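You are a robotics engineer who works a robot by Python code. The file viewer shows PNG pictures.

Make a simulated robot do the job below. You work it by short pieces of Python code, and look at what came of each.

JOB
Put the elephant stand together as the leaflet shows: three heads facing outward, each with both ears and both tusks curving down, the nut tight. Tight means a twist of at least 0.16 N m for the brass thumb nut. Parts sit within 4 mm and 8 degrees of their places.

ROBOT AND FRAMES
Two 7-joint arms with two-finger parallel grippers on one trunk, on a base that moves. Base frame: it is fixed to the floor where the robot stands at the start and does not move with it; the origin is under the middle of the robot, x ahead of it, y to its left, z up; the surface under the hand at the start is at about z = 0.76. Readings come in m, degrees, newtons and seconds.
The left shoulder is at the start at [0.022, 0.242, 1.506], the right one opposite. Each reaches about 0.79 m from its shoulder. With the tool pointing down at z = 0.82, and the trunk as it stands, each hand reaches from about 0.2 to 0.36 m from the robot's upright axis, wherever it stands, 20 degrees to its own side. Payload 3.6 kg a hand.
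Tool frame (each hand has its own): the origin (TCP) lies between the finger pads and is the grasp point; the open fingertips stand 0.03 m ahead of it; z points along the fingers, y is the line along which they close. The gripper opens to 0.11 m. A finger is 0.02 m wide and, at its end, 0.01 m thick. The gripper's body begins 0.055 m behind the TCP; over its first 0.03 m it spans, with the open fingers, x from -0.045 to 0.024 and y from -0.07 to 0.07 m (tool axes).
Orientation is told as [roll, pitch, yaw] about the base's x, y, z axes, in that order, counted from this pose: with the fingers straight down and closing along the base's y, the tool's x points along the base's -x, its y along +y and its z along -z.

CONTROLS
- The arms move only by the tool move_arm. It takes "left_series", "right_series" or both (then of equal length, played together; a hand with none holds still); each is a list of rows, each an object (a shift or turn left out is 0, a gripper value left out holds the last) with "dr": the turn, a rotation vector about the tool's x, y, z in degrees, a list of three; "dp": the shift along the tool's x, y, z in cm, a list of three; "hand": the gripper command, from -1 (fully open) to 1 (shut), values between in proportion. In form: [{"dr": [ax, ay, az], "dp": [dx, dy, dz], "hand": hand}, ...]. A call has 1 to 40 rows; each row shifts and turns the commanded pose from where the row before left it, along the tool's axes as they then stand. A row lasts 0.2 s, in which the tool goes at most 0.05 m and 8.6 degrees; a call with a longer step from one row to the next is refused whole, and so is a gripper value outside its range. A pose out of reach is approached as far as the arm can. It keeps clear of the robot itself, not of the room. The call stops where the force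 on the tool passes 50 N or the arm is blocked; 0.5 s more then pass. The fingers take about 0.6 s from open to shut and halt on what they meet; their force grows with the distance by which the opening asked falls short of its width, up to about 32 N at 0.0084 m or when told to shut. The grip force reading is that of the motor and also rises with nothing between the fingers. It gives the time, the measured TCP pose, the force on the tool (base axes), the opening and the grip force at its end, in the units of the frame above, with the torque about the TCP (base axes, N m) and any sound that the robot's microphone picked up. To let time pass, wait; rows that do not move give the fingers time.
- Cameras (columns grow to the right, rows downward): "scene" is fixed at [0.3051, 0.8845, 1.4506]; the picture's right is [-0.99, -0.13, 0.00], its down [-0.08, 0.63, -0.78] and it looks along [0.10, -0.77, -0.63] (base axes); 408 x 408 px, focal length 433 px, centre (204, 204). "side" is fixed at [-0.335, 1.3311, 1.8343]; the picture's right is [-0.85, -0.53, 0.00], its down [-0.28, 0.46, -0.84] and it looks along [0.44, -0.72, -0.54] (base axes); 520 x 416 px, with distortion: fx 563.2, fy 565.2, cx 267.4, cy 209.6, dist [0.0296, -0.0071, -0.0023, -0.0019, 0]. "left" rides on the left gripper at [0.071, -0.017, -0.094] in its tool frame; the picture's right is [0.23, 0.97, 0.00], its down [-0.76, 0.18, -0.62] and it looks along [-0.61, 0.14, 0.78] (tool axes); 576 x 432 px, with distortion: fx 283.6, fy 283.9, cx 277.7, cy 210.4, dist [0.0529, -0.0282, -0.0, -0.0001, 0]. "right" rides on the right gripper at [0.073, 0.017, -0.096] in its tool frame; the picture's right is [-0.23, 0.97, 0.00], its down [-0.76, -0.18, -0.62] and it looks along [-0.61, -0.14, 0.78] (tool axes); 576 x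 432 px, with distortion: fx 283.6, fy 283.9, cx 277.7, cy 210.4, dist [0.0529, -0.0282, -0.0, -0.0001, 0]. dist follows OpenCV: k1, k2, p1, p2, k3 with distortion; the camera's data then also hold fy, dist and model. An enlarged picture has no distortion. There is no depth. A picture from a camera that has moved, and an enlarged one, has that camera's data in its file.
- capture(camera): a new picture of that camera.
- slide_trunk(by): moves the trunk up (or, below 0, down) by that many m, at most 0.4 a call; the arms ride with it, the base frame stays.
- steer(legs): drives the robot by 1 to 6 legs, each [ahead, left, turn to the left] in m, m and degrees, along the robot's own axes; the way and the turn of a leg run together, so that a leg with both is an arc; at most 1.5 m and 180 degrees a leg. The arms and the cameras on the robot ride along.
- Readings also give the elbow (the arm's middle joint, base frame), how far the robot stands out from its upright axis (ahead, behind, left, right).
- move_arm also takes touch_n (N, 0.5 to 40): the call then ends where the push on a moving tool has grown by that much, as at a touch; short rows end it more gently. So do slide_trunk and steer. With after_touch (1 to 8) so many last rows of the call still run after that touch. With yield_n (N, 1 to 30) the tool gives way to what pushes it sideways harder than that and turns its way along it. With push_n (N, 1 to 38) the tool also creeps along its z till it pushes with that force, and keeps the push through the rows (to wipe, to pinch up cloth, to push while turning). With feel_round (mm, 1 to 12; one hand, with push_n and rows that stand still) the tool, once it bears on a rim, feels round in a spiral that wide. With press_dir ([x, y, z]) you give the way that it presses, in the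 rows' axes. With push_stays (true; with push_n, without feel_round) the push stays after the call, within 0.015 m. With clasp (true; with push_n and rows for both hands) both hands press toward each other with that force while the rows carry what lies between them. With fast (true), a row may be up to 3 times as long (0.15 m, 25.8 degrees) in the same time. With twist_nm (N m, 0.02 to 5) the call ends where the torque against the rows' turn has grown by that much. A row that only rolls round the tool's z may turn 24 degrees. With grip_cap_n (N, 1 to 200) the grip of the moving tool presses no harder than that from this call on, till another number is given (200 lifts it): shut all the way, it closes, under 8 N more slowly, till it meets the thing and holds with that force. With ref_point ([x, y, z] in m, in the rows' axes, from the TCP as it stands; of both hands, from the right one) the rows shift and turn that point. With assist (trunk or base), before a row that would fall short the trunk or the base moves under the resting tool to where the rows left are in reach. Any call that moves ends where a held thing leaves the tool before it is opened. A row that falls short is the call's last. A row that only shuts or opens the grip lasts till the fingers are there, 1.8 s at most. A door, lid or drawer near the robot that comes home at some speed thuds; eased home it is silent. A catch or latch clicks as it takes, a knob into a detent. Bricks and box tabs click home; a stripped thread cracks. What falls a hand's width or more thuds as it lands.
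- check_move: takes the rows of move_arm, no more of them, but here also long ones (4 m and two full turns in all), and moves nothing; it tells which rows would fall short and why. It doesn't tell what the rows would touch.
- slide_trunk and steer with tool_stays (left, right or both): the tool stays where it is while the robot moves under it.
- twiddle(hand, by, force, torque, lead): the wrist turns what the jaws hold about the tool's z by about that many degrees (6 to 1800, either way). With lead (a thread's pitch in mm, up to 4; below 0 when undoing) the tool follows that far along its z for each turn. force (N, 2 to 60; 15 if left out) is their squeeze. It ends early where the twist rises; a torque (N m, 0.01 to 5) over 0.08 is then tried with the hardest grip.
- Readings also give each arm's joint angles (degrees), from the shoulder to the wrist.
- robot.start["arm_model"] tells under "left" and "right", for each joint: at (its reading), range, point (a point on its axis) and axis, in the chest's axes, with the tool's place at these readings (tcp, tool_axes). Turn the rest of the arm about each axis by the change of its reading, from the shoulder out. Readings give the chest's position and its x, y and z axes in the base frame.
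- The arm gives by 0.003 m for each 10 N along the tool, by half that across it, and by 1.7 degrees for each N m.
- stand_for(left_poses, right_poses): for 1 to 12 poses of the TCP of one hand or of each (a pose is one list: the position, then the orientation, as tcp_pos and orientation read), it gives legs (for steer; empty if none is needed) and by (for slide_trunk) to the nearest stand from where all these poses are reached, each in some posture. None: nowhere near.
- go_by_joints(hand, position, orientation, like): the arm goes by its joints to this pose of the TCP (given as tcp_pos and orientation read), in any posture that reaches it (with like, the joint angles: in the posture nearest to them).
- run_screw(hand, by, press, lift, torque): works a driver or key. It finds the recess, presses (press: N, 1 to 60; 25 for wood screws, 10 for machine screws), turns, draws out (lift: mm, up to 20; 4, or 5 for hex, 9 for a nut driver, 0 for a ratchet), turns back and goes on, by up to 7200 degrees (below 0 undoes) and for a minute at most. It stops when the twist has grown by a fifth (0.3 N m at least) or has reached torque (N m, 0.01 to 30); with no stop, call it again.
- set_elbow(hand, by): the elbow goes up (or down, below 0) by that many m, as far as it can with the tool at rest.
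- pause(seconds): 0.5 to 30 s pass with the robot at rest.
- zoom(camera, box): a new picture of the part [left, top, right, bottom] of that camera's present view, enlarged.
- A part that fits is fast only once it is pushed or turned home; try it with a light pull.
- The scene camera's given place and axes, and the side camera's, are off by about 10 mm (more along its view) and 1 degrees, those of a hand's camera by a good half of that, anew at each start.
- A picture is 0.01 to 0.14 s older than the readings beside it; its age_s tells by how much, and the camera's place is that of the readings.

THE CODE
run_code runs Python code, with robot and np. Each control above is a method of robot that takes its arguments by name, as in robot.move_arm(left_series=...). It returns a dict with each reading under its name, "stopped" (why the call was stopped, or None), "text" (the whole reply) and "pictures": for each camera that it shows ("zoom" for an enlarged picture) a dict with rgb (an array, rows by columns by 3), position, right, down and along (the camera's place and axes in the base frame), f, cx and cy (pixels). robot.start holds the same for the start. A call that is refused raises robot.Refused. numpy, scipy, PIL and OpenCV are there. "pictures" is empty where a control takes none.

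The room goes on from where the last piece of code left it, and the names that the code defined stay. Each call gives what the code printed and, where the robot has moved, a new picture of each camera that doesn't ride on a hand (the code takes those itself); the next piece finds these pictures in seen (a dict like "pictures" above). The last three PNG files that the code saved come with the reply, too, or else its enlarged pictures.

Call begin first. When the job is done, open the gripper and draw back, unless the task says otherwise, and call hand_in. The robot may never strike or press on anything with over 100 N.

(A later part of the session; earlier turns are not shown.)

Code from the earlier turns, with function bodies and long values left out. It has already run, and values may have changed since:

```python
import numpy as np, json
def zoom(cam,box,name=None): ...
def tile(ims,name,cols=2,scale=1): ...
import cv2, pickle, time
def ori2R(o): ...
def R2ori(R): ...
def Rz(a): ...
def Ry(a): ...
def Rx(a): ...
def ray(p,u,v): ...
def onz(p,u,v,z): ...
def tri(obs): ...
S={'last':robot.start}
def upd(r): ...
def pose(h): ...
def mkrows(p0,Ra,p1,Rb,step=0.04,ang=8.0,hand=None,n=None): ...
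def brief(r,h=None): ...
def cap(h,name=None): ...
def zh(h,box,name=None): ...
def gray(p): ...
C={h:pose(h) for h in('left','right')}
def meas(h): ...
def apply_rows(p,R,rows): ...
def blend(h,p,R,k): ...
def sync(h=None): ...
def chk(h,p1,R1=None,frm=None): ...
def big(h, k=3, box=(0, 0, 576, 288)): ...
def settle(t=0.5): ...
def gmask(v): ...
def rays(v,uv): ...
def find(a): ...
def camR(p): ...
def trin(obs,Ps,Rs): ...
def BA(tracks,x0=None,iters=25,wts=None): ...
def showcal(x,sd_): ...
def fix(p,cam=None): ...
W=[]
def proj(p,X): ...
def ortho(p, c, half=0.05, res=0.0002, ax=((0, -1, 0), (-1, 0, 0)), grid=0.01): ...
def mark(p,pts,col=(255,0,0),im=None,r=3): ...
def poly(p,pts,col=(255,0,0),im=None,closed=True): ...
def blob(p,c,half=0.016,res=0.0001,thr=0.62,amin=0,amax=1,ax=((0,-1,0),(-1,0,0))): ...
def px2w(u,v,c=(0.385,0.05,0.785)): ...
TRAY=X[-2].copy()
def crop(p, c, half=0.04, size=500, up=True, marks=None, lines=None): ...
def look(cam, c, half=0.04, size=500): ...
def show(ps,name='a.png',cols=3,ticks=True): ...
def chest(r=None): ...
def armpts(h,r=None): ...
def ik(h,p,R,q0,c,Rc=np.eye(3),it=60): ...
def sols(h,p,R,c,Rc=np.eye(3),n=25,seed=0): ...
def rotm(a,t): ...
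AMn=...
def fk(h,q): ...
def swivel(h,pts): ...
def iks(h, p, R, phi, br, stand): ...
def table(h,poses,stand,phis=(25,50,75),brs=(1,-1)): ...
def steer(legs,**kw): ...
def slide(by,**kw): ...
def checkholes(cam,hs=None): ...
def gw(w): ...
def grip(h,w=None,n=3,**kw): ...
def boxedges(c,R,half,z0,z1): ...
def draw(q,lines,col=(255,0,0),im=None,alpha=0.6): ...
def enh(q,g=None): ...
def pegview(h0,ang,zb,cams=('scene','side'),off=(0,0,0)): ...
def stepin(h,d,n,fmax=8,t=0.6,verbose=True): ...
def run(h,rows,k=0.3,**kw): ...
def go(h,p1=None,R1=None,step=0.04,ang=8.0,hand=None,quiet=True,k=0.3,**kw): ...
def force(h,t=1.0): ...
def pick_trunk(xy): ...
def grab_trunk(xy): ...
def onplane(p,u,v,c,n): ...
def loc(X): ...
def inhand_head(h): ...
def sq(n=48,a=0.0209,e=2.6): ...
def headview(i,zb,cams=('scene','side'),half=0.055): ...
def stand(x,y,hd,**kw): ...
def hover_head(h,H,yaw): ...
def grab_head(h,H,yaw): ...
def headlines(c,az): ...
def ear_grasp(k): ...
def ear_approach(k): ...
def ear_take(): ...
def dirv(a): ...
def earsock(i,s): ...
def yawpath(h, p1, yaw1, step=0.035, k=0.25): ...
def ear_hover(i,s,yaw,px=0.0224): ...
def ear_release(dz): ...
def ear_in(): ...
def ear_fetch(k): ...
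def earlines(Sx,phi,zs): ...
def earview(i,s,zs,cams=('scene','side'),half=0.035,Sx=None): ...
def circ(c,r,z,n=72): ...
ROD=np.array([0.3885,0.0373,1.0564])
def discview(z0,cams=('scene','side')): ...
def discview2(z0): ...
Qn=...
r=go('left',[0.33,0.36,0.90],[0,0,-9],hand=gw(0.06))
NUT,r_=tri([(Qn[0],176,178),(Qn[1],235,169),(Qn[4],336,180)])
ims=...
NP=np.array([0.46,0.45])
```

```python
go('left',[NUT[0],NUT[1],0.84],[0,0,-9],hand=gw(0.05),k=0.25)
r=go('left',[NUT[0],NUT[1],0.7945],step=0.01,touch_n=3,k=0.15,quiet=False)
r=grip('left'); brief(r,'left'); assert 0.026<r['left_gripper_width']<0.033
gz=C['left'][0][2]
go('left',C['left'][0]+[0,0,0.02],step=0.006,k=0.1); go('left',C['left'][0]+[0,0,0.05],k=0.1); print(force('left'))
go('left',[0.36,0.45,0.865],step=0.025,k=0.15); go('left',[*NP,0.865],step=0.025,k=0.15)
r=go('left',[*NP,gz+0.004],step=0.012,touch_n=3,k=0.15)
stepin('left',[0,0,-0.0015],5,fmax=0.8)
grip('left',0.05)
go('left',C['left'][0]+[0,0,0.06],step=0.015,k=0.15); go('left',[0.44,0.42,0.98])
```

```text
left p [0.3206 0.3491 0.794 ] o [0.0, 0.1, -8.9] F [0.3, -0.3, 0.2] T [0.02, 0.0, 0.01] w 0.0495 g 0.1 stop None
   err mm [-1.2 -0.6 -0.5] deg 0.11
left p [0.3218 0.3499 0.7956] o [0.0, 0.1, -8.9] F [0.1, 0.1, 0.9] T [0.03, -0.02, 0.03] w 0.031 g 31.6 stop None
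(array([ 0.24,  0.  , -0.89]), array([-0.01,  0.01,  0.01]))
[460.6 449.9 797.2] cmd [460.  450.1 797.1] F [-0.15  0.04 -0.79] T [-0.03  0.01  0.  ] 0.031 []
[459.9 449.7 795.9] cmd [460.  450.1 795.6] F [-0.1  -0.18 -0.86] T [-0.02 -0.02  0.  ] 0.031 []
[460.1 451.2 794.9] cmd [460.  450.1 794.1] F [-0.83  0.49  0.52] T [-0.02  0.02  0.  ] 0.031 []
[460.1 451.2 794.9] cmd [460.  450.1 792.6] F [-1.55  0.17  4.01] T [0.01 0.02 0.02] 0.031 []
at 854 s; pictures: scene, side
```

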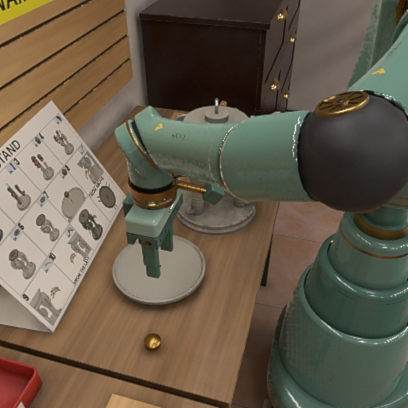

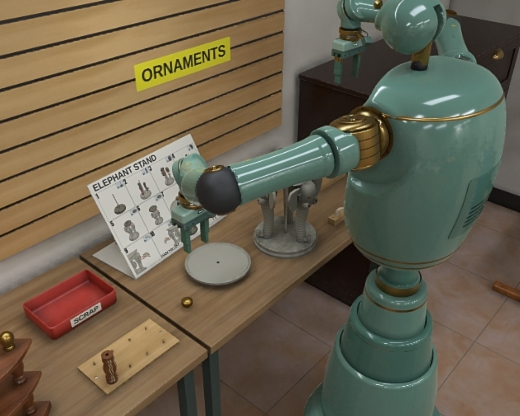

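```python
def Rlev(psi,up=1,tilt=0):
    z=dirv(psi)*np.cos(np.radians(tilt))-np.array([0,0,1.])*np.sin(np.radians(tilt)); y=np.array([0,0,1.])*up; y=y-z*(y@z); y/=np.linalg.norm(y)
    return np.array([np.cross(y,z),y,z]).T
def tab2(h,poses,stand,phis=(10,40,70),brs=(-1,)):
    print('stand',stand)
    for p,R in poses:
        for br in brs:
            s=''
            for phi in phis:
                o=iks(h,p,R,phi,br,stand)
                if o is None: s+=' | none'; continue
                q=o[0]; mg=np.minimum(q-AMn[h]['rg'][:,0],AMn[h]['rg'][:,1]-q).min()
                s+=' | %s e%s%s'%(q.round(0).astype(int).tolist(),o[1][3].round(2).tolist(),' X' if mg<3 else '')
            print(np.round(p,2).tolist(),br,s)
for up in(1,-1):
    for stn in((0,0.08,-10,1.30),(-0.08,0.05,0,1.30)):
        print('up',up)
        tab2('left',[([0.245,0.33,0.78],Rlev(-20,up)),([0.25,0.33,1.0],Rlev(-20,up)),(ROD*[1,1,0]-0.106*dirv(-50)+[0,0,1.05],Rlev(-50,up))],stn)
```

```text
up 1
stand (0, 0.08, -10, 1.3)
[0.24, 0.33, 0.78] -1  | [-2, -25, 88, 69, 126, -120, 175] e[0.04, 0.21, 1.0] X | [-19, -20, 57, 69, 138, -95, 161] e[-0.03, 0.25, 1.01] | [-30, -8, 29, 69, 159, -77, 144] e[-0.07, 0.31, 1.02]
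[0.25, 0.33, 1.0] -1  | [-8, -45, 83, 129, 131, -117, -147] e[0.0, 0.12, 1.06] X | [-38, -34, 48, 129, 127, -80, -168] e[-0.11, 0.19, 1.08] X | [-56, -13, 26, 129, 136, -49, 169] e[-0.18, 0.3, 1.1] X
[0.32, 0.12, 1.05] -1  | [-31, 14, -14, 134, 74, -26, -144] e[-0.05, 0.41, 1.02] | [-19, 39, -33, 134, -38, -11, -28] e[0.04, 0.51, 1.05] | [12, 56, -70, 134, -61, -40, 22] e[0.16, 0.54, 1.11]
up 1
stand (-0.08, 0.05, 0, 1.3)
[0.24, 0.33, 0.78] -1  | [-12, -4, 30, 62, 141, -74, 153] e[-0.1, 0.29, 0.99] | [-17, 10, 4, 62, 170, -61, 135] e[-0.12, 0.35, 1.0] X | [-14, 25, -23, 62, -153, -58, 114] e[-0.1, 0.41, 1.01]
[0.25, 0.33, 1.0] -1  | [-28, -10, 29, 122, 108, -58, -161] e[-0.18, 0.25, 1.01] | [-36, 13, 12, 122, 121, -27, -180] e[-0.21, 0.37, 1.04] X | [-39, 39, -3, 122, -140, -15, 86] e[-0.19, 0.48, 1.09]
[0.32, 0.12, 1.05] -1  | [-9, 9, -12, 118, 85, -44, -139] e[-0.08, 0.34, 0.99] | [1, 32, -33, 118, 74, -15, -128] e[-0.03, 0.44, 1.03] | [26, 49, -66, 118, -68, -17, 30] e[0.05, 0.51, 1.1]
up -1
stand (0, 0.08, -10, 1.3)
[0.24, 0.33, 0.78] -1  | [-2, -25, 88, 69, 126, -120, -5] e[0.04, 0.21, 1.0] X | [-19, -20, 57, 69, 138, -95, -19] e[-0.03, 0.25, 1.01] | [-30, -8, 29, 69, 159, -77, -36] e[-0.07, 0.31, 1.02]
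[0.25, 0.33, 1.0] -1  | [-8, -45, 83, 129, 131, -117, 33] e[0.0, 0.12, 1.06] X | [-38, -34, 48, 129, 127, -80, 12] e[-0.11, 0.19, 1.08] X | [-56, -13, 26, 129, 136, -49, -11] e[-0.18, 0.3, 1.1]
[0.32, 0.12, 1.05] -1  | [-31, 14, -14, 134, 74, -26, 36] e[-0.05, 0.41, 1.02] | [-19, 39, -33, 134, -38, -11, 152] e[0.04, 0.51, 1.05] | [12, 56, -70, 134, -61, -40, -158] e[0.16, 0.54, 1.11]
up -1
stand (-0.08, 0.05, 0, 1.3)
[0.24, 0.33, 0.78] -1  | [-12, -4, 30, 62, 141, -74, -27] e[-0.1, 0.29, 0.99] | [-17, 10, 4, 62, 170, -61, -45] e[-0.12, 0.35, 1.0] X | [-14, 25, -23, 62, -153, -58, -66] e[-0.1, 0.41, 1.01]
[0.25, 0.33, 1.0] -1  | [-28, -10, 29, 122, 108, -58, 19] e[-0.18, 0.25, 1.01] | [-36, 13, 12, 122, 121, -27, 0] e[-0.21, 0.37, 1.04] | [-39, 39, -3, 122, -140, -15, -94] e[-0.19, 0.48, 1.09]
[0.32, 0.12, 1.05] -1  | [-9, 9, -12, 118, 85, -44, 41] e[-0.08, 0.34, 0.99] | [1, 32, -33, 118, 74, -15, 52] e[-0.03, 0.44, 1.03] | [26, 49, -66, 118, -68, -17, -150] e[0.05, 0.51, 1.1]
at 854 s; pictures: none, as the robot has not moved
```

```python
for stn,psi in(((-0.15,0.10,0,1.2),-35),((-0.15,0.0,0,1.2),-35),((-0.15,0.15,-15,1.2),-35),((-0.1,0.05,10,1.25),-35)):
    st2=(stn[0],stn[1],stn[2],stn[3]+0.27)
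    tc=np.array([0.352,0.285,0])
    tab2('left',[(tc-0.106*dirv(psi)+[0,0,0.78],Rlev(psi,-1))],stn,phis=(15,40,65),brs=(-1,1))
    tab2('left',[(ROD*[1,1,0]-0.106*dirv(-55)+[0,0,1.05],Rlev(-55,-1))],st2,phis=(15,40,65),brs=(-1,1))
```

```text
stand (-0.15, 0.1, 0, 1.2)
[0.27, 0.35, 0.78] -1  | [-9, 6, 14, 81, 128, -61, -5] e[-0.15, 0.38, 0.89] | [-10, 21, -6, 81, 152, -45, -23] e[-0.15, 0.45, 0.91] | [-5, 36, -28, 81, -169, -38, -52] e[-0.12, 0.52, 0.94] X
[0.27, 0.35, 0.78] 1  | [-9, 6, 14, 81, -85, 61, 142] e[-0.15, 0.38, 0.89] | [-10, 21, -6, 81, -51, 45, 133] e[-0.15, 0.45, 0.91] | [-5, 36, -28, 81, -9, 38, 108] e[-0.12, 0.52, 0.94]
stand (-0.15, 0.1, 0, 1.47)
[0.33, 0.12, 1.05] -1  | [13, 5, -23, 60, 136, -47, -18] e[-0.03, 0.36, 1.17] | [20, 15, -46, 60, 169, -38, -38] e[-0.0, 0.4, 1.19] X | [31, 21, -72, 60, -149, -38, -62] e[0.03, 0.43, 1.22]
[0.33, 0.12, 1.05] 1  | [13, 5, -23, 60, -68, 47, 137] e[-0.03, 0.36, 1.17] | [20, 15, -46, 60, -30, 38, 123] e[-0.0, 0.4, 1.19] | [31, 21, -72, 60, 11, 38, 99] e[0.03, 0.43, 1.22]
stand (-0.15, 0.0, 0, 1.2)
[0.27, 0.35, 0.78] -1  | [-2, 9, 30, 69, 130, -81, 4] e[-0.11, 0.31, 0.89] | [-7, 22, 10, 69, 148, -66, -9] e[-0.13, 0.36, 0.91] | [-6, 36, -11, 69, 175, -56, -27] e[-0.13, 0.42, 0.94] X
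[0.27, 0.35, 0.78] 1  | [-2, 9, 30, 69, -97, 82, 138] e[-0.11, 0.31, 0.89] | [-7, 22, 10, 69, -67, 66, 135] e[-0.13, 0.36, 0.91] | [-6, 36, -11, 69, -34, 56, 123] e[-0.13, 0.42, 0.94]
stand (-0.15, 0.0, 0, 1.47)
[0.33, 0.12, 1.05] -1  | [10, 8, -7, 61, 132, -65, -6] e[-0.04, 0.28, 1.17] | [14, 20, -30, 61, 156, -52, -20] e[-0.03, 0.34, 1.19] | [23, 29, -55, 61, -171, -47, -40] e[-0.0, 0.37, 1.22] X
[0.33, 0.12, 1.05] 1  | [10, 8, -7, 61, -84, 65, 139] e[-0.04, 0.28, 1.17] | [14, 20, -30, 61, -52, 52, 132] e[-0.03, 0.34, 1.19] | [23, 29, -55, 61, -15, 47, 116] e[-0.0, 0.37, 1.22]
stand (-0.15, 0.15, -15, 1.2)
[0.27, 0.35, 0.78] -1  | [-20, -3, 26, 91, 128, -58, -9] e[-0.15, 0.4, 0.9] | [-25, 13, 8, 91, 153, -41, -31] e[-0.15, 0.48, 0.91] | [-25, 31, -11, 91, -163, -35, -66] e[-0.11, 0.55, 0.94] X
[0.27, 0.35, 0.78] 1  | [-20, -3, 26, 91, -83, 58, 140] e[-0.15, 0.4, 0.9] | [-25, 13, 8, 91, -48, 41, 128] e[-0.15, 0.48, 0.91] | [-25, 31, -11, 91, -1, 35, 97] e[-0.11, 0.55, 0.94]
stand (-0.15, 0.15, -15, 1.47)
[0.33, 0.12, 1.05] -1  | [2, 8, -16, 73, 139, -36, -25] e[-0.02, 0.4, 1.16] | [9, 21, -39, 73, -177, -28, -57] e[0.03, 0.45, 1.18] X | [21, 30, -65, 73, -126, -34, -88] e[0.08, 0.48, 1.21]
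[0.33, 0.12, 1.05] 1  | [2, 8, -16, 73, -60, 36, 136] e[-0.02, 0.4, 1.16] | [9, 21, -39, 73, -11, 28, 109] e[0.03, 0.45, 1.18] | [21, 30, -65, 73, 36, 34, 74] e[0.08, 0.48, 1.21]
stand (-0.1, 0.05, 10, 1.25)
[0.27, 0.35, 0.78] -1  | [-1, 8, 12, 60, 135, -77, -10] e[-0.1, 0.34, 0.94] | [-1, 20, -10, 60, 156, -64, -23] e[-0.11, 0.4, 0.95] | [4, 31, -34, 60, -175, -57, -40] e[-0.1, 0.44, 0.98] X
[0.27, 0.35, 0.78] 1  | [-1, 8, 12, 60, -89, 77, 127] e[-0.1, 0.34, 0.94] | [-1, 20, -10, 60, -58, 64, 122] e[-0.11, 0.4, 0.95] | [4, 31, -34, 60, -26, 57, 110] e[-0.1, 0.44, 0.98]
stand (-0.1, 0.05, 10, 1.52)
[0.33, 0.12, 1.05] -1  | [16, 2, -26, 43, 145, -64, -24] e[-0.01, 0.31, 1.23] | [22, 9, -50, 43, 172, -56, -36] e[0.01, 0.34, 1.24] X | [30, 13, -75, 43, -157, -55, -49] e[0.03, 0.36, 1.25]
[0.33, 0.12, 1.05] 1  | [16, 2, -26, 43, -70, 64, 122] e[-0.01, 0.31, 1.23] | [22, 9, -50, 43, -38, 56, 114] e[0.01, 0.34, 1.24] | [30, 13, -75, 43, -6, 55, 102] e[0.03, 0.36, 1.25]
at 854 s; pictures: none, as the robot has not moved
```

```python
go('left',[0.36,0.42,1.0])
for p_,o_ in (([0.34,0.42,0.838],[0,-70,-35]),([0.36,0.47,0.838],[0,-70,-55]),([0.33,0.36,0.838],[0,-65,-25])):
    print(chk('left',p_,o_,frm=[(np.array(p_)+[0,0,0.12],o_)]))
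```

```text
every row is in reach
every row is in reach
every row is in reach
at 855 s; pictures: scene, side
```

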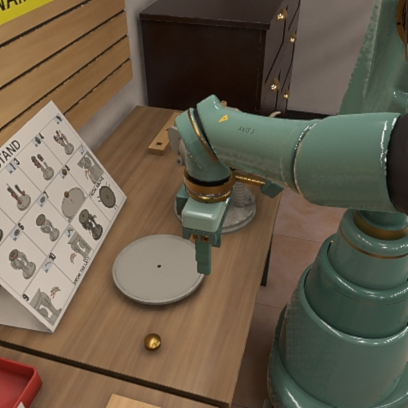

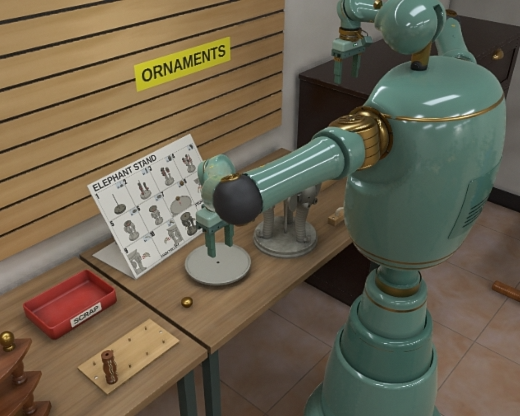

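```python
r=go('left',[0.34,0.42,0.96],[0,-70,-35],ang=6); print(r['left_elbow'],r['left_joint angles'])
r=go('left',[0.34,0.42,0.838],step=0.015,touch_n=3); settle(); print(r['left_elbow'],r['left_joint angles'])
q=look('left',[TRAY[0],TRAY[1],0.772],0.12,1400)
qq=ortho(enh(q['raw']),[TRAY[0],TRAY[1],0.775],(0.115,0.035),0.00015,ax=(q['right']*[1,1,0]/np.linalg.norm(q['right'][:2]),(0,0,-1)))
show([q['rgb'][450:950]],'a.png'); show([qq],'b.png'); print(q['position'])
```

```text
[-0.0859, 0.4685, 1.0839] [-41.6, 20.9, 32.4, 116.5, 118.1, -50.2, -65.6]
[-0.0441, 0.4276, 1.0331] [-28.5, 13.6, 27.9, 90.3, 124.6, -59.6, -86.5]
[0.22200769 0.47498697 0.80065584]
at 866 s; pictures: scene, side, a.png, b.png
```

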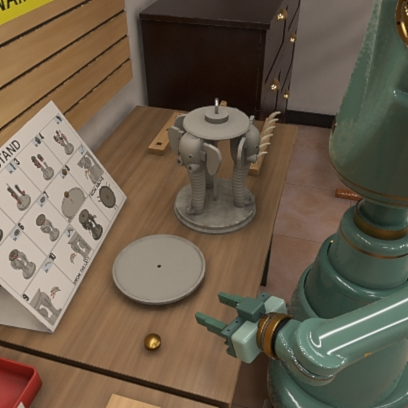

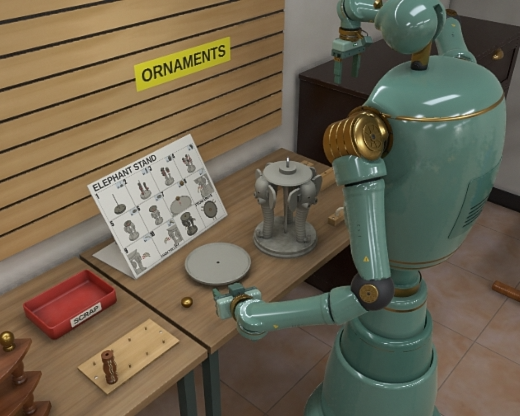

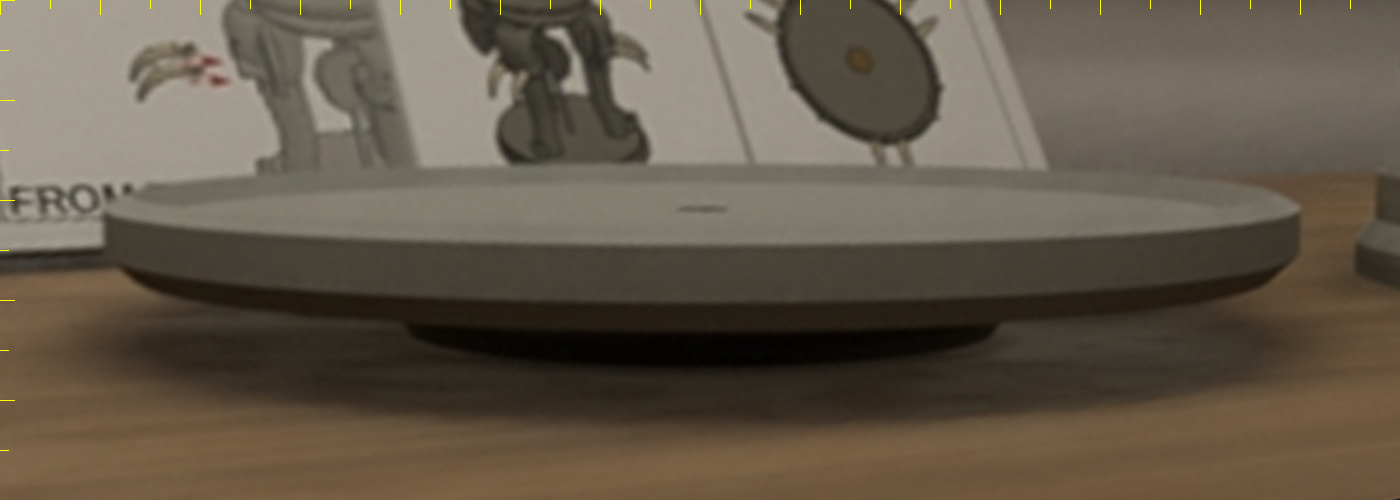

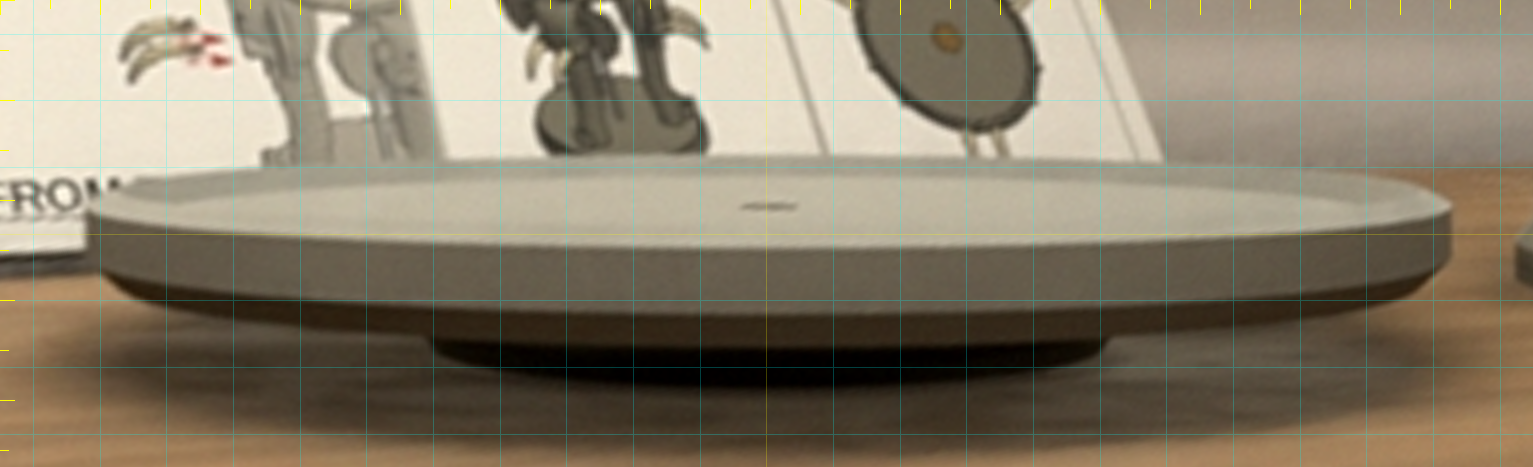

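```python
r=go('left',[0.34,0.42,0.97],step=0.03)
r=go('left',[0.44,0.38,1.02],[0,0,-6.9],ang=6); print(r['left_elbow'],r['left_joint angles'])
slide(-0.06)
TT=np.array([0.3238,0.292,0]); dd=TT-TRAY*[1,1,0]; L=np.linalg.norm(dd); dd/=L
P0=TRAY*[1,1,0]-0.111*dd+[0,0,0.798]; P1=TT-0.1033*dd+[0,0,0.798]
t=chk('left',P1,frm=[(P0+[0,0,0.1],None),(P0,None)]); print(t); assert t.startswith('every')
r=go('left',P0+[0,0,0.1],hand=gw(0.06)); print(r['left_elbow'])
r=go('left',P0,step=0.015,touch_n=3,k=0.2,quiet=False)
show([look('scene',P0+[-0.03,0,0],0.12,700),look('left',P0+[-0.02,0,-0.025],0.06,700)])
```

```text
[0.219, 0.5655, 1.1753] [32.7, 62.6, -32.2, 113.3, 110.3, -122.8, 80.9]
chest [0.0299, 0.0784, 1.2443] [-0.356, 0.407] None
every row is in reach
[0.35, 0.4138, 1.0972]
left p [0.5954 0.2589 0.7972] o [0.1, -0.1, -6.8] F [0.0, 1.0, -0.2] T [0.01, 0.01, 0.01] w 0.0603 g 0.0 stop None
   err mm [ 0.9 -0.3 -0.8] deg 0.10
at 878 s; pictures: scene, side, a.png
```

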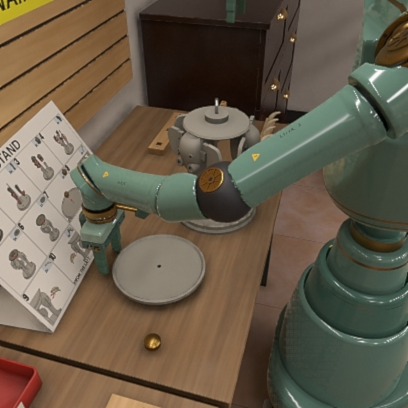

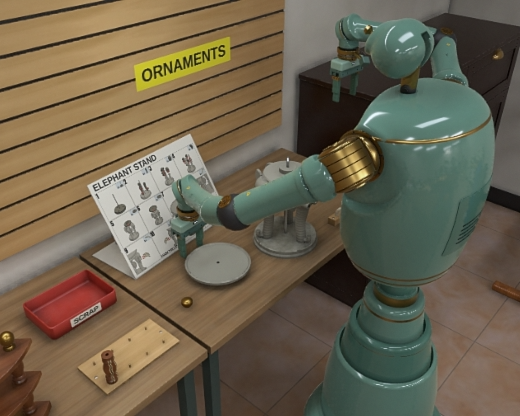

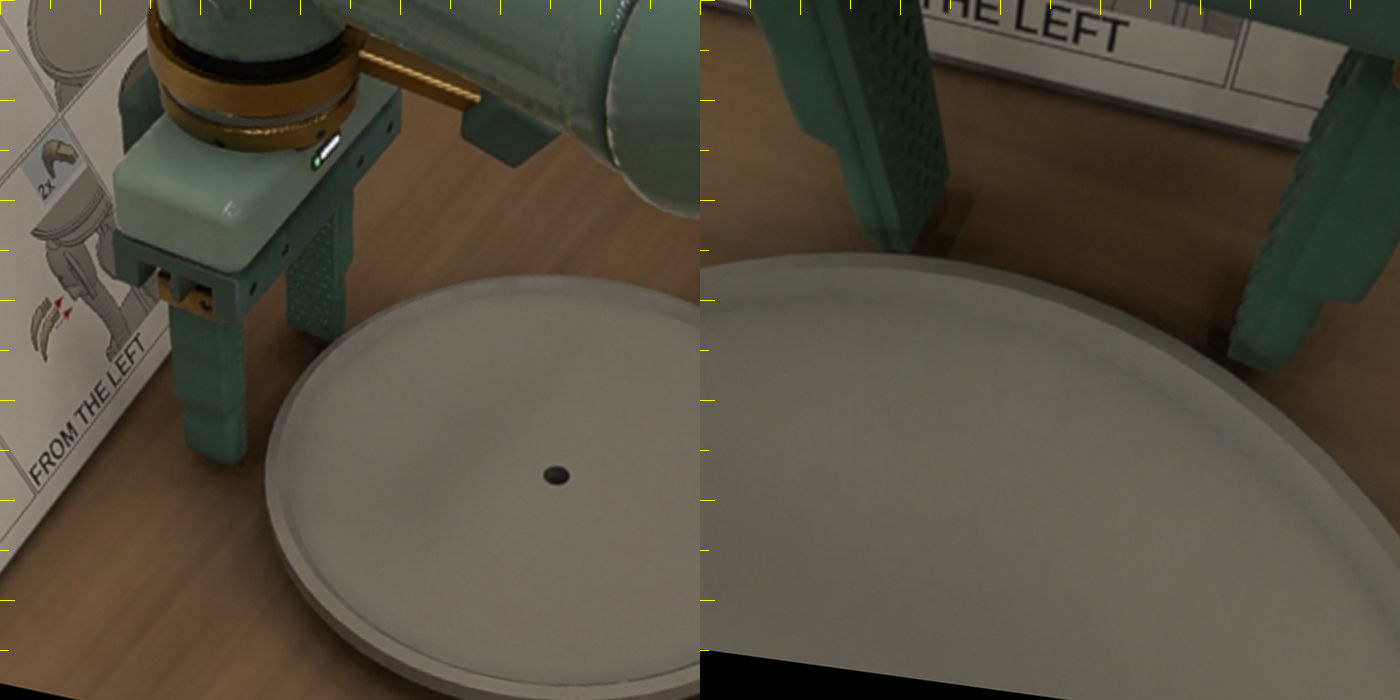

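```python
r=go('left',P0+0.045*dd,step=0.004,touch_n=10,k=0.1,quiet=False); print(force('left'))
def trayloc(c,cam='scene',z=0.7799):
    q=look(cam,[c[0],c[1],z],0.03,500); X=onz(q,250,250,z)
    g=cv2.GaussianBlur(q['rgb'].astype(np.float32).mean(2),(0,0),6); v,u=np.unravel_index(np.argmin(g),g.shape); X=onz(q,u,v,z)
    o=blob(q['raw'],X,half=0.012); return None if o is None else o[0]
c=C['left'][0]+0.1033*dd; print(c,trayloc(c,'left'))
```

```text
left p [0.5496 0.2646 0.7967] o [0.0, -0.2, -6.8] F [1.4, -0.4, 0.7] T [-0.08, -0.03, 0.07] w 0.0599 g 0.1 stop None
   err mm [-0.2 -0.1 -1.3] deg 0.18
(array([ 0.2 , -0.31, -0.01]), array([ 0.01, -0.02,  0.02]))
[0.44722821 0.27705637 0.79787   ] None
at 882 s; pictures: scene, side, 1431_zoom.png
```

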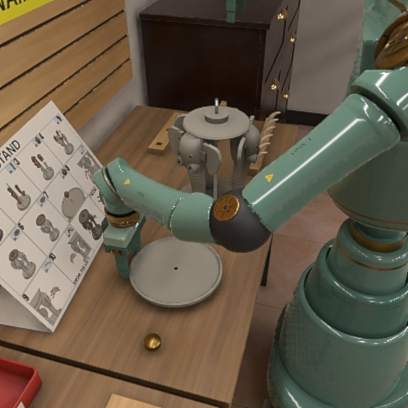

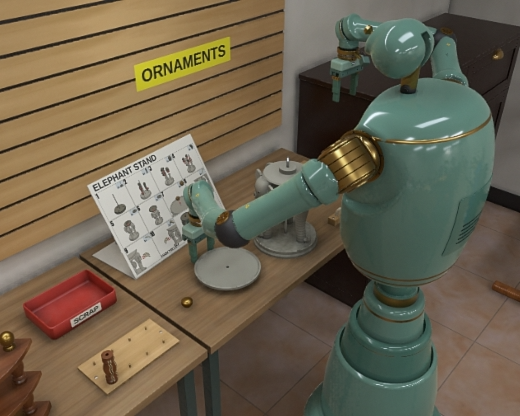

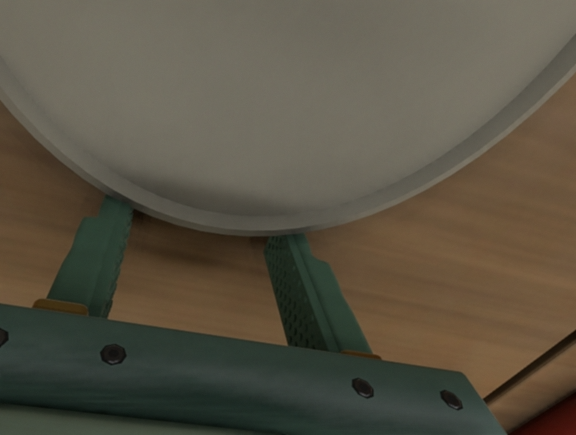

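```python
print(c,trayloc(c,'scene'))
r=go('left',P1-0.03*dd,step=0.005,touch_n=10,k=0.1,quiet=False)
c=C['left'][0]+0.1033*dd; print(c,trayloc(c,'scene'),trayloc(c,'side'))
```

```text
[0.44722821 0.27705637 0.79787   ] [0.44769474 0.27470195 0.7799    ]
left p [0.4563 0.2751 0.797 ] o [0.0, -0.2, -6.8] F [2.5, -0.4, 0.7] T [0.01, -0.04, -0.08] w 0.0602 g 0.0 stop None
   err mm [ 0.2 -0.9 -1. ] deg 0.16
[0.35359927 0.28830737 0.7979    ] [0.3549353  0.28665425 0.7799    ] [0.35469882 0.28670874 0.7799    ]
at 886 s; pictures: scene, side, 1433_zoom.png, 1435_zoom.png, 1436_zoom.png
```

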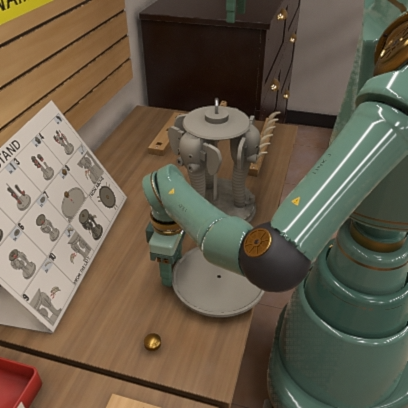

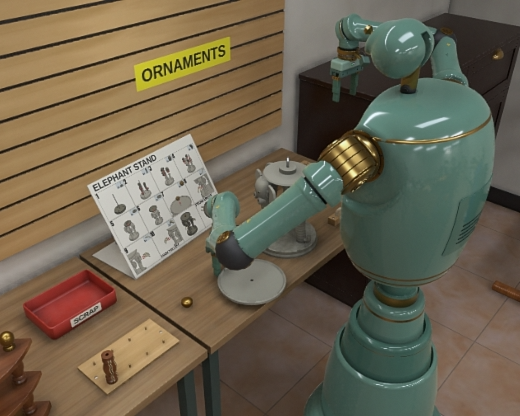

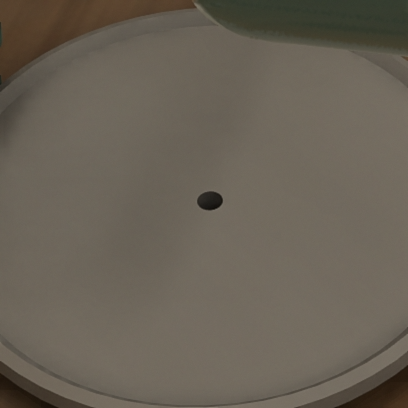

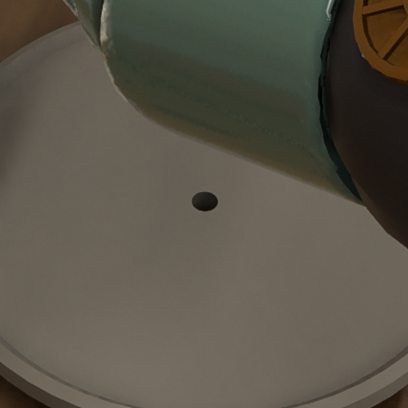

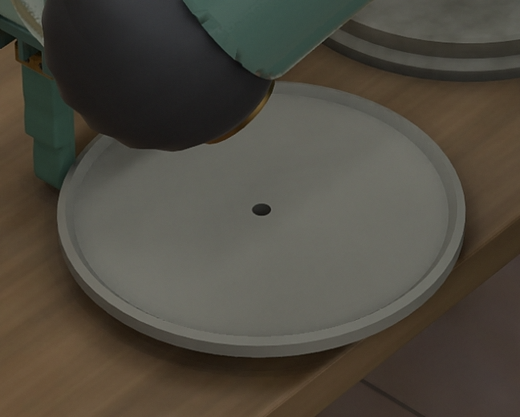

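```python
r=go('left',P1,step=0.003,touch_n=10,k=0.1)
go('left',P1-0.012*dd,step=0.006,k=0.1); go('left',P1-0.012*dd+[0,0,0.12],step=0.03); r=go('left',[0.42,0.36,1.05]); 
TC=trayloc(TT,'side'); print(TC,trayloc(TT,'scene'))
go('right',[0.40,-0.25,1.25]); 
stand(-0.15,0.04,0); brief(S['last'])
stn=(*S['last']['robot x, y, heading'],S['last']['chest position'][2])
psi=-35; RP=Rlev(psi,-1); print(R2ori(RP))
pre=TC*[1,1,0]-0.17*dirv(psi)+[0,0,0.98]
print(pre); tab2('left',[(pre,RP),(pre*[1,1,0]+[0,0,0.7765],RP)],stn,phis=(20,35,50),brs=(1,))
show([look('scene',TC,0.15,700),look('side',TC,0.15,700)])
```

```text
[0.3252921  0.29024623 0.7799    ] [0.32507257 0.29018151 0.7799    ]
stand [-0.1508, 0.0362, -0.0] [-0.1131, 0.0386, 1.2443] None
left p [0.2238 0.381  1.0482] o [0.0, -0.1, 2.6] F [0.2, -0.6, 0.4] T [-0.06, 0.0, 0.02] w 0.0598 g 0.1 stop None
right p [ 0.3035 -0.2234  1.2471] o [-0.2, 0.2, -5.2] F [-1.0, 0.1, -0.7] T [0.02, 0.02, 0.02] w 0.0744 g 0.0 stop None
[-90.   0.  55.]
[0.18603626 0.38775422 0.98      ]
stand (-0.1508, 0.0362, -0.0, 1.2443)
[0.19, 0.39, 0.98] 1  | [-17, 4, 42, 114, -105, 85, 169] e[-0.2, 0.32, 0.94] X | [-24, 14, 34, 114, -90, 70, 171] e[-0.23, 0.37, 0.96] X | [-31, 24, 27, 114, -74, 56, 169] e[-0.25, 0.42, 0.99]
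[0.19, 0.39, 0.78] 1  | [-8, 7, 37, 64, -101, 94, 123] e[-0.15, 0.33, 0.94] | [-12, 13, 25, 64, -83, 84, 124] e[-0.16, 0.36, 0.94] | [-14, 20, 13, 64, -66, 76, 121] e[-0.17, 0.39, 0.96]
at 896 s; pictures: scene, side, a.png
```

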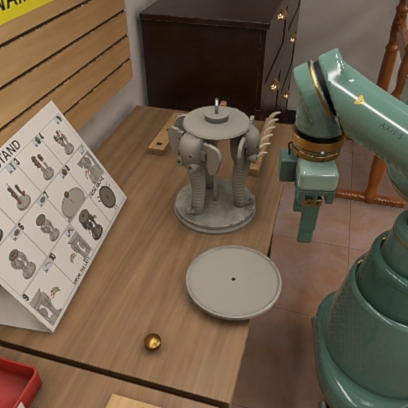

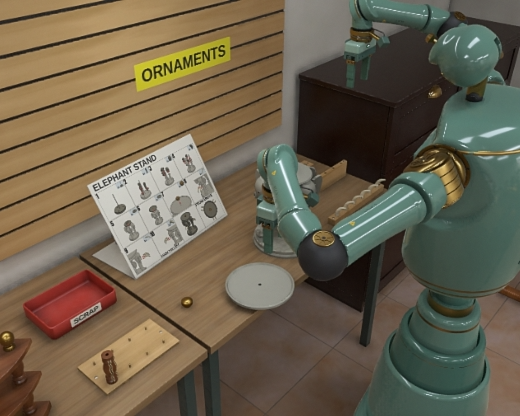

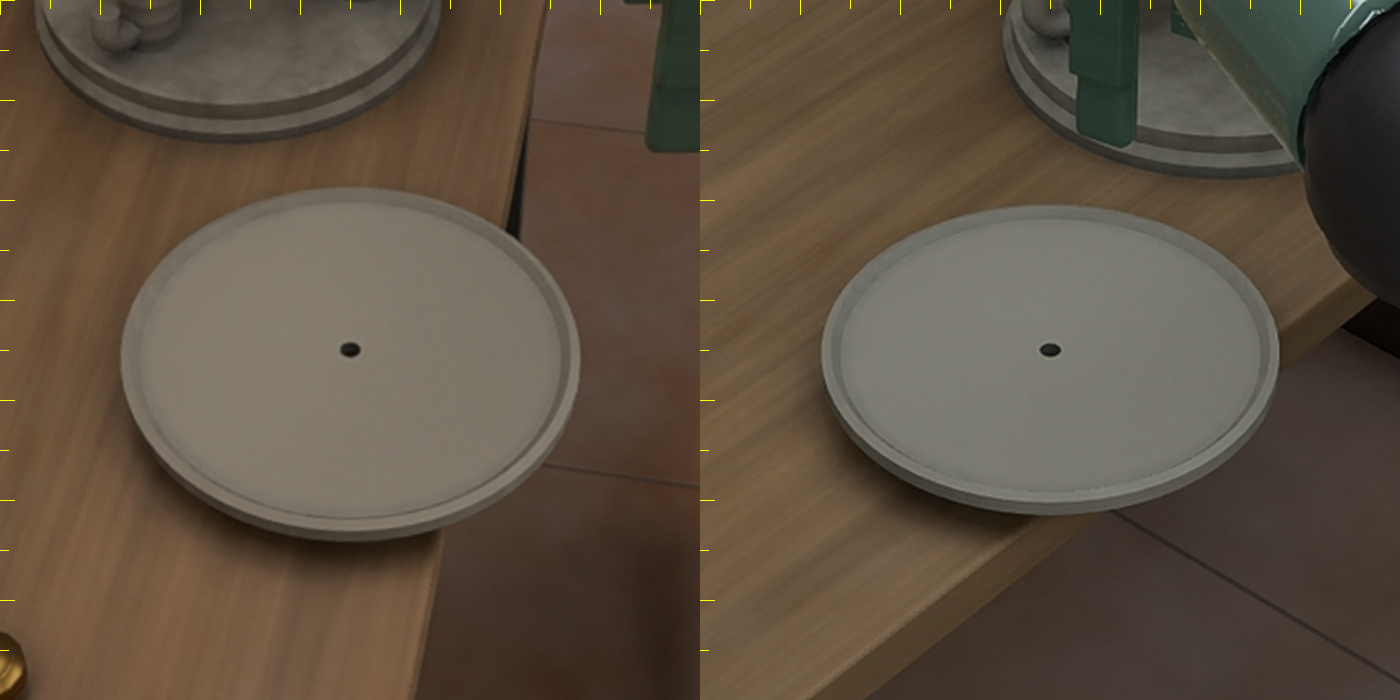

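```python
slide(0.22)
stn=(*S['last']['robot x, y, heading'],S['last']['chest position'][2])
pre=TC*[1,1,0]-0.17*dirv(psi)+[0,0,1.0]
o=iks('left',pre,RP,40,1,stn); print(o[0].round(0))
q0=np.array(S['last']['left_joint angles']); c_,Rc=chest()
for a in np.linspace(0,1,9):
    p,R,pts,_=fk('left',q0+(o[0]-q0)*a); print((c_+Rc@p).round(2),(c_+Rc@pts[5]).round(2),(c_+Rc@pts[3]).round(2))
```

```text
chest [-0.1455, 0.0371, 1.4629] [-0.577, 0.186] None
[-13.  15.  21.  66. -78.  81. 125.]
[0.22 0.38 1.27] [0.22 0.38 1.46] [0.   0.56 1.43]
[0.32 0.35 1.27] [0.25 0.38 1.44] [0.02 0.55 1.4 ]
[0.4  0.33 1.28] [0.27 0.38 1.41] [0.03 0.53 1.35]
[0.46 0.35 1.3 ] [0.29 0.39 1.37] [0.03 0.51 1.31]
[0.47 0.38 1.3 ] [0.29 0.41 1.31] [0.01 0.48 1.27]
[0.45 0.41 1.27] [0.27 0.44 1.24] [-0.02  0.46  1.23]
[0.4  0.42 1.2 ] [0.22 0.47 1.15] [-0.06  0.43  1.2 ]
[0.31 0.41 1.1 ] [0.14 0.49 1.07] [-0.11  0.4   1.17]
[0.18 0.39 1.  ] [0.03 0.5  1.  ] [-0.17  0.37  1.17]
at 899 s; pictures: scene, side
```

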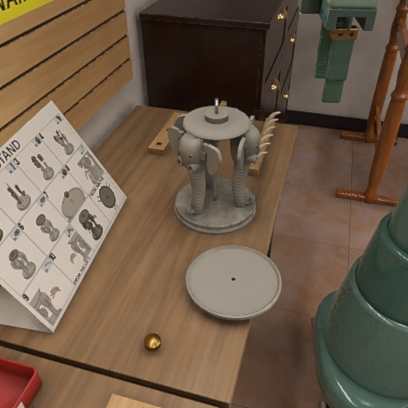

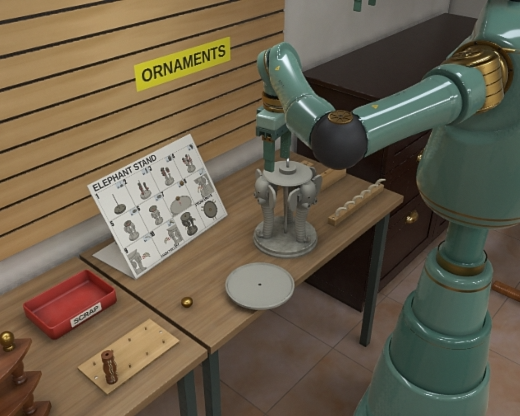

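```python
def gojoints(h,p,R,like):
    r=upd(robot.go_by_joints(hand=h,position=[float(a) for a in p],orientation=[float(a) for a in R2ori(R)],like=[float(a) for a in like])); sync(); C[h]=(np.array(p,float),R); blend(h,*C[h],0.3)
    brief(r,h); print(r[h+'_joint angles'],r[h+'_elbow']); return r
gojoints('left',pre,RP,o[0])
grip('left',0.03)
slide(-0.21); brief(S['last']); print(S['last']['left_joint angles'])
```

```text
left p [0.1851 0.3885 1.0016] o [-90.0, -0.2, 55.2] F [0.3, -0.2, 1.4] T [0.0, -0.01, -0.01] w 0.0598 g 0.0 stop None
[-13.9, 16.8, 18.4, 66.0, -73.1, 78.2, 123.6] [-0.173, 0.3762, 1.1729]
chest [-0.1165, 0.0382, 1.2538] [-0.367, 0.396] None
left p [0.1869 0.3875 0.7907] o [-89.7, 0.1, 55.1] F [0.7, 0.3, -0.7] T [0.01, 0.01, 0.0] w 0.0298 g 0.0 stop None
right p [ 0.3024 -0.2242  1.2582] o [-0.2, 0.1, -5.2] F [0.7, -0.4, -0.5] T [-0.01, 0.02, 0.01] w 0.0744 g 0.0 stop None
[-16.4, 33.5, -5.9, 69.8, -34.0, 66.5, 109.7]
at 908 s; pictures: scene, side
```

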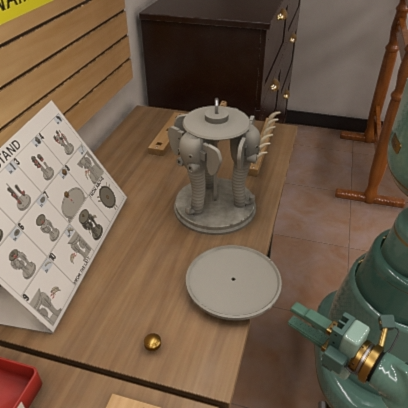

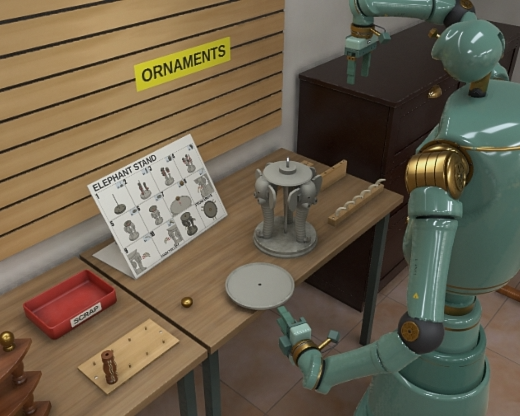

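```python
go('left',TC*[1,1,0]-0.15*dirv(psi)+[0,0,0.7768],RP,step=0.015,k=0.3,touch_n=3); settle()
ims=[look('left',C['left'][0]+0.04*dirv(psi),0.04,600)]
r=go('left',TC*[1,1,0]-0.104*dirv(psi)+[0,0,0.7768],RP,step=0.008,k=0.2,touch_n=2.5,quiet=False); settle()
ims+=[look('left',C['left'][0]+0.015*dirv(psi),0.04,600),look('scene',C['left'][0]+0.015*dirv(psi),0.06,600)]
show(ims)
```

```text
left p [0.2388 0.3501 0.7762] o [-90.1, -0.3, 55.1] F [-0.6, -0.3, -1.3] T [0.03, -0.01, -0.03] w 0.0298 g 0.1 stop None
   err mm [-1.3  0.2 -0.6] deg 0.33
at 913 s; pictures: scene, side, a.png
```

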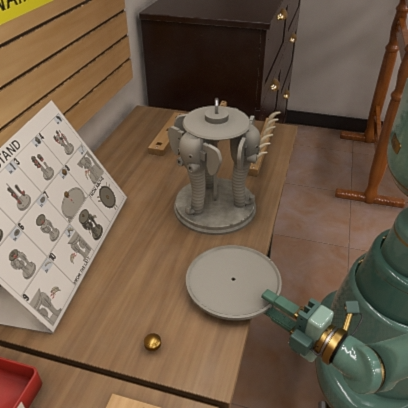

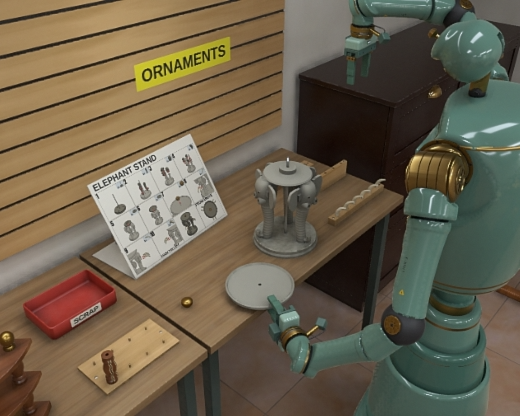

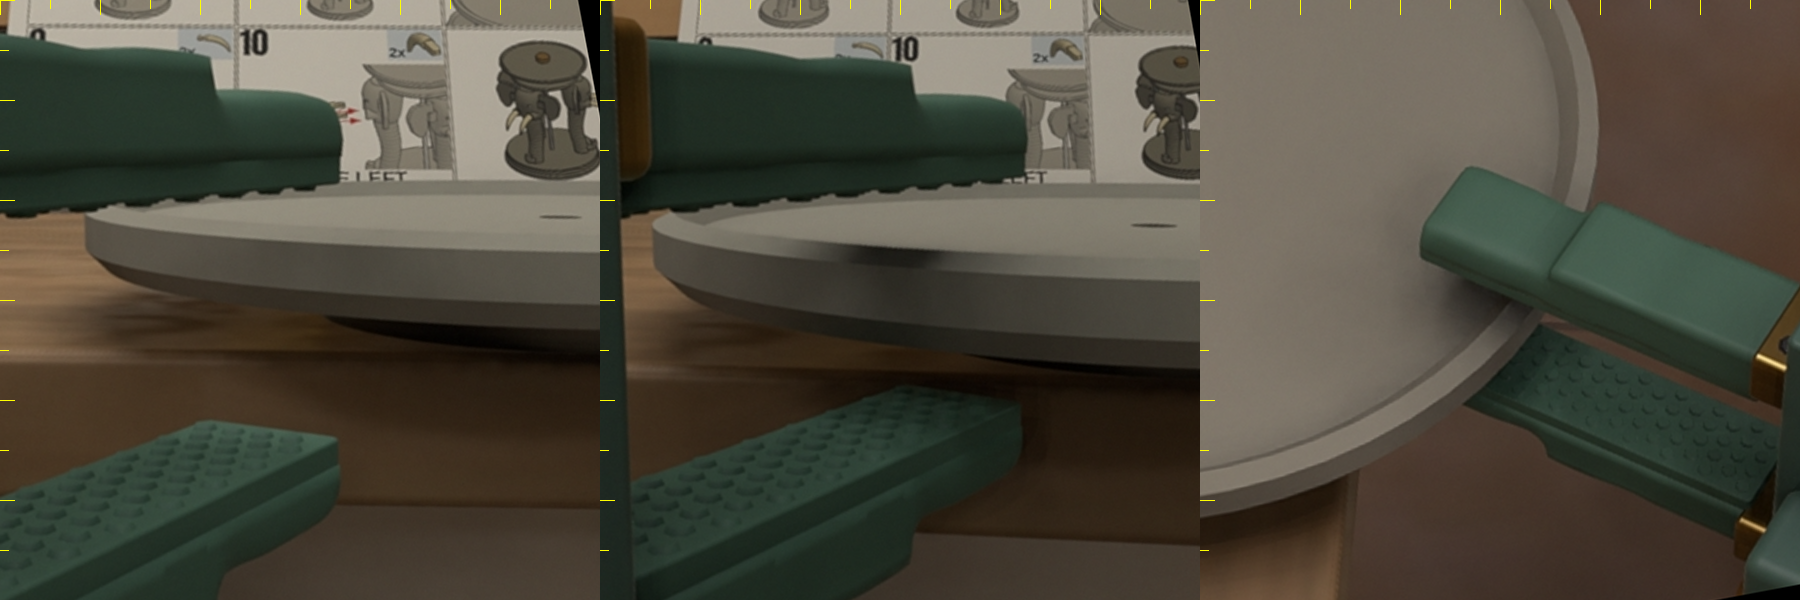

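```python
r=go('left',TC*[1,1,0]-0.1015*dirv(psi)+[0,0,0.7765],RP,step=0.003,k=0.1,touch_n=2.5)
for w in (0.018,0.012,None):
    r=grip('left',w); print(w,r['left_gripper_width'],r['left_grasp_force'],force('left'))
GT=C['left'][0].copy()
q1=look('left',C['left'][0]+0.05*dirv(psi),0.08,800)
r=go('left',C['left'][0]+[0,0,0.012],step=0.003,k=0.1); print(force('left'),r['left_gripper_width'])
q2=look('left',C['left'][0]+0.05*dirv(psi),0.08,800)
show([q1,q2])
```

```text
0.018 0.018 0.1 (array([-0.1 ,  0.06, -0.11]), array([-0.02, -0.02,  0.03]))
0.012 0.0123 0.4 (array([-0.52, -0.03, -2.1 ]), array([ 0.02,  0.04, -0.03]))
None 0.0099 32.1 (array([-0.08,  0.07, -0.13]), array([ 0.17,  0.24, -0.06]))
(array([-0.3 ,  0.12, -4.85]), array([0.32, 0.37, 0.01])) 0.0099
at 923 s; pictures: scene, side, a.png
```

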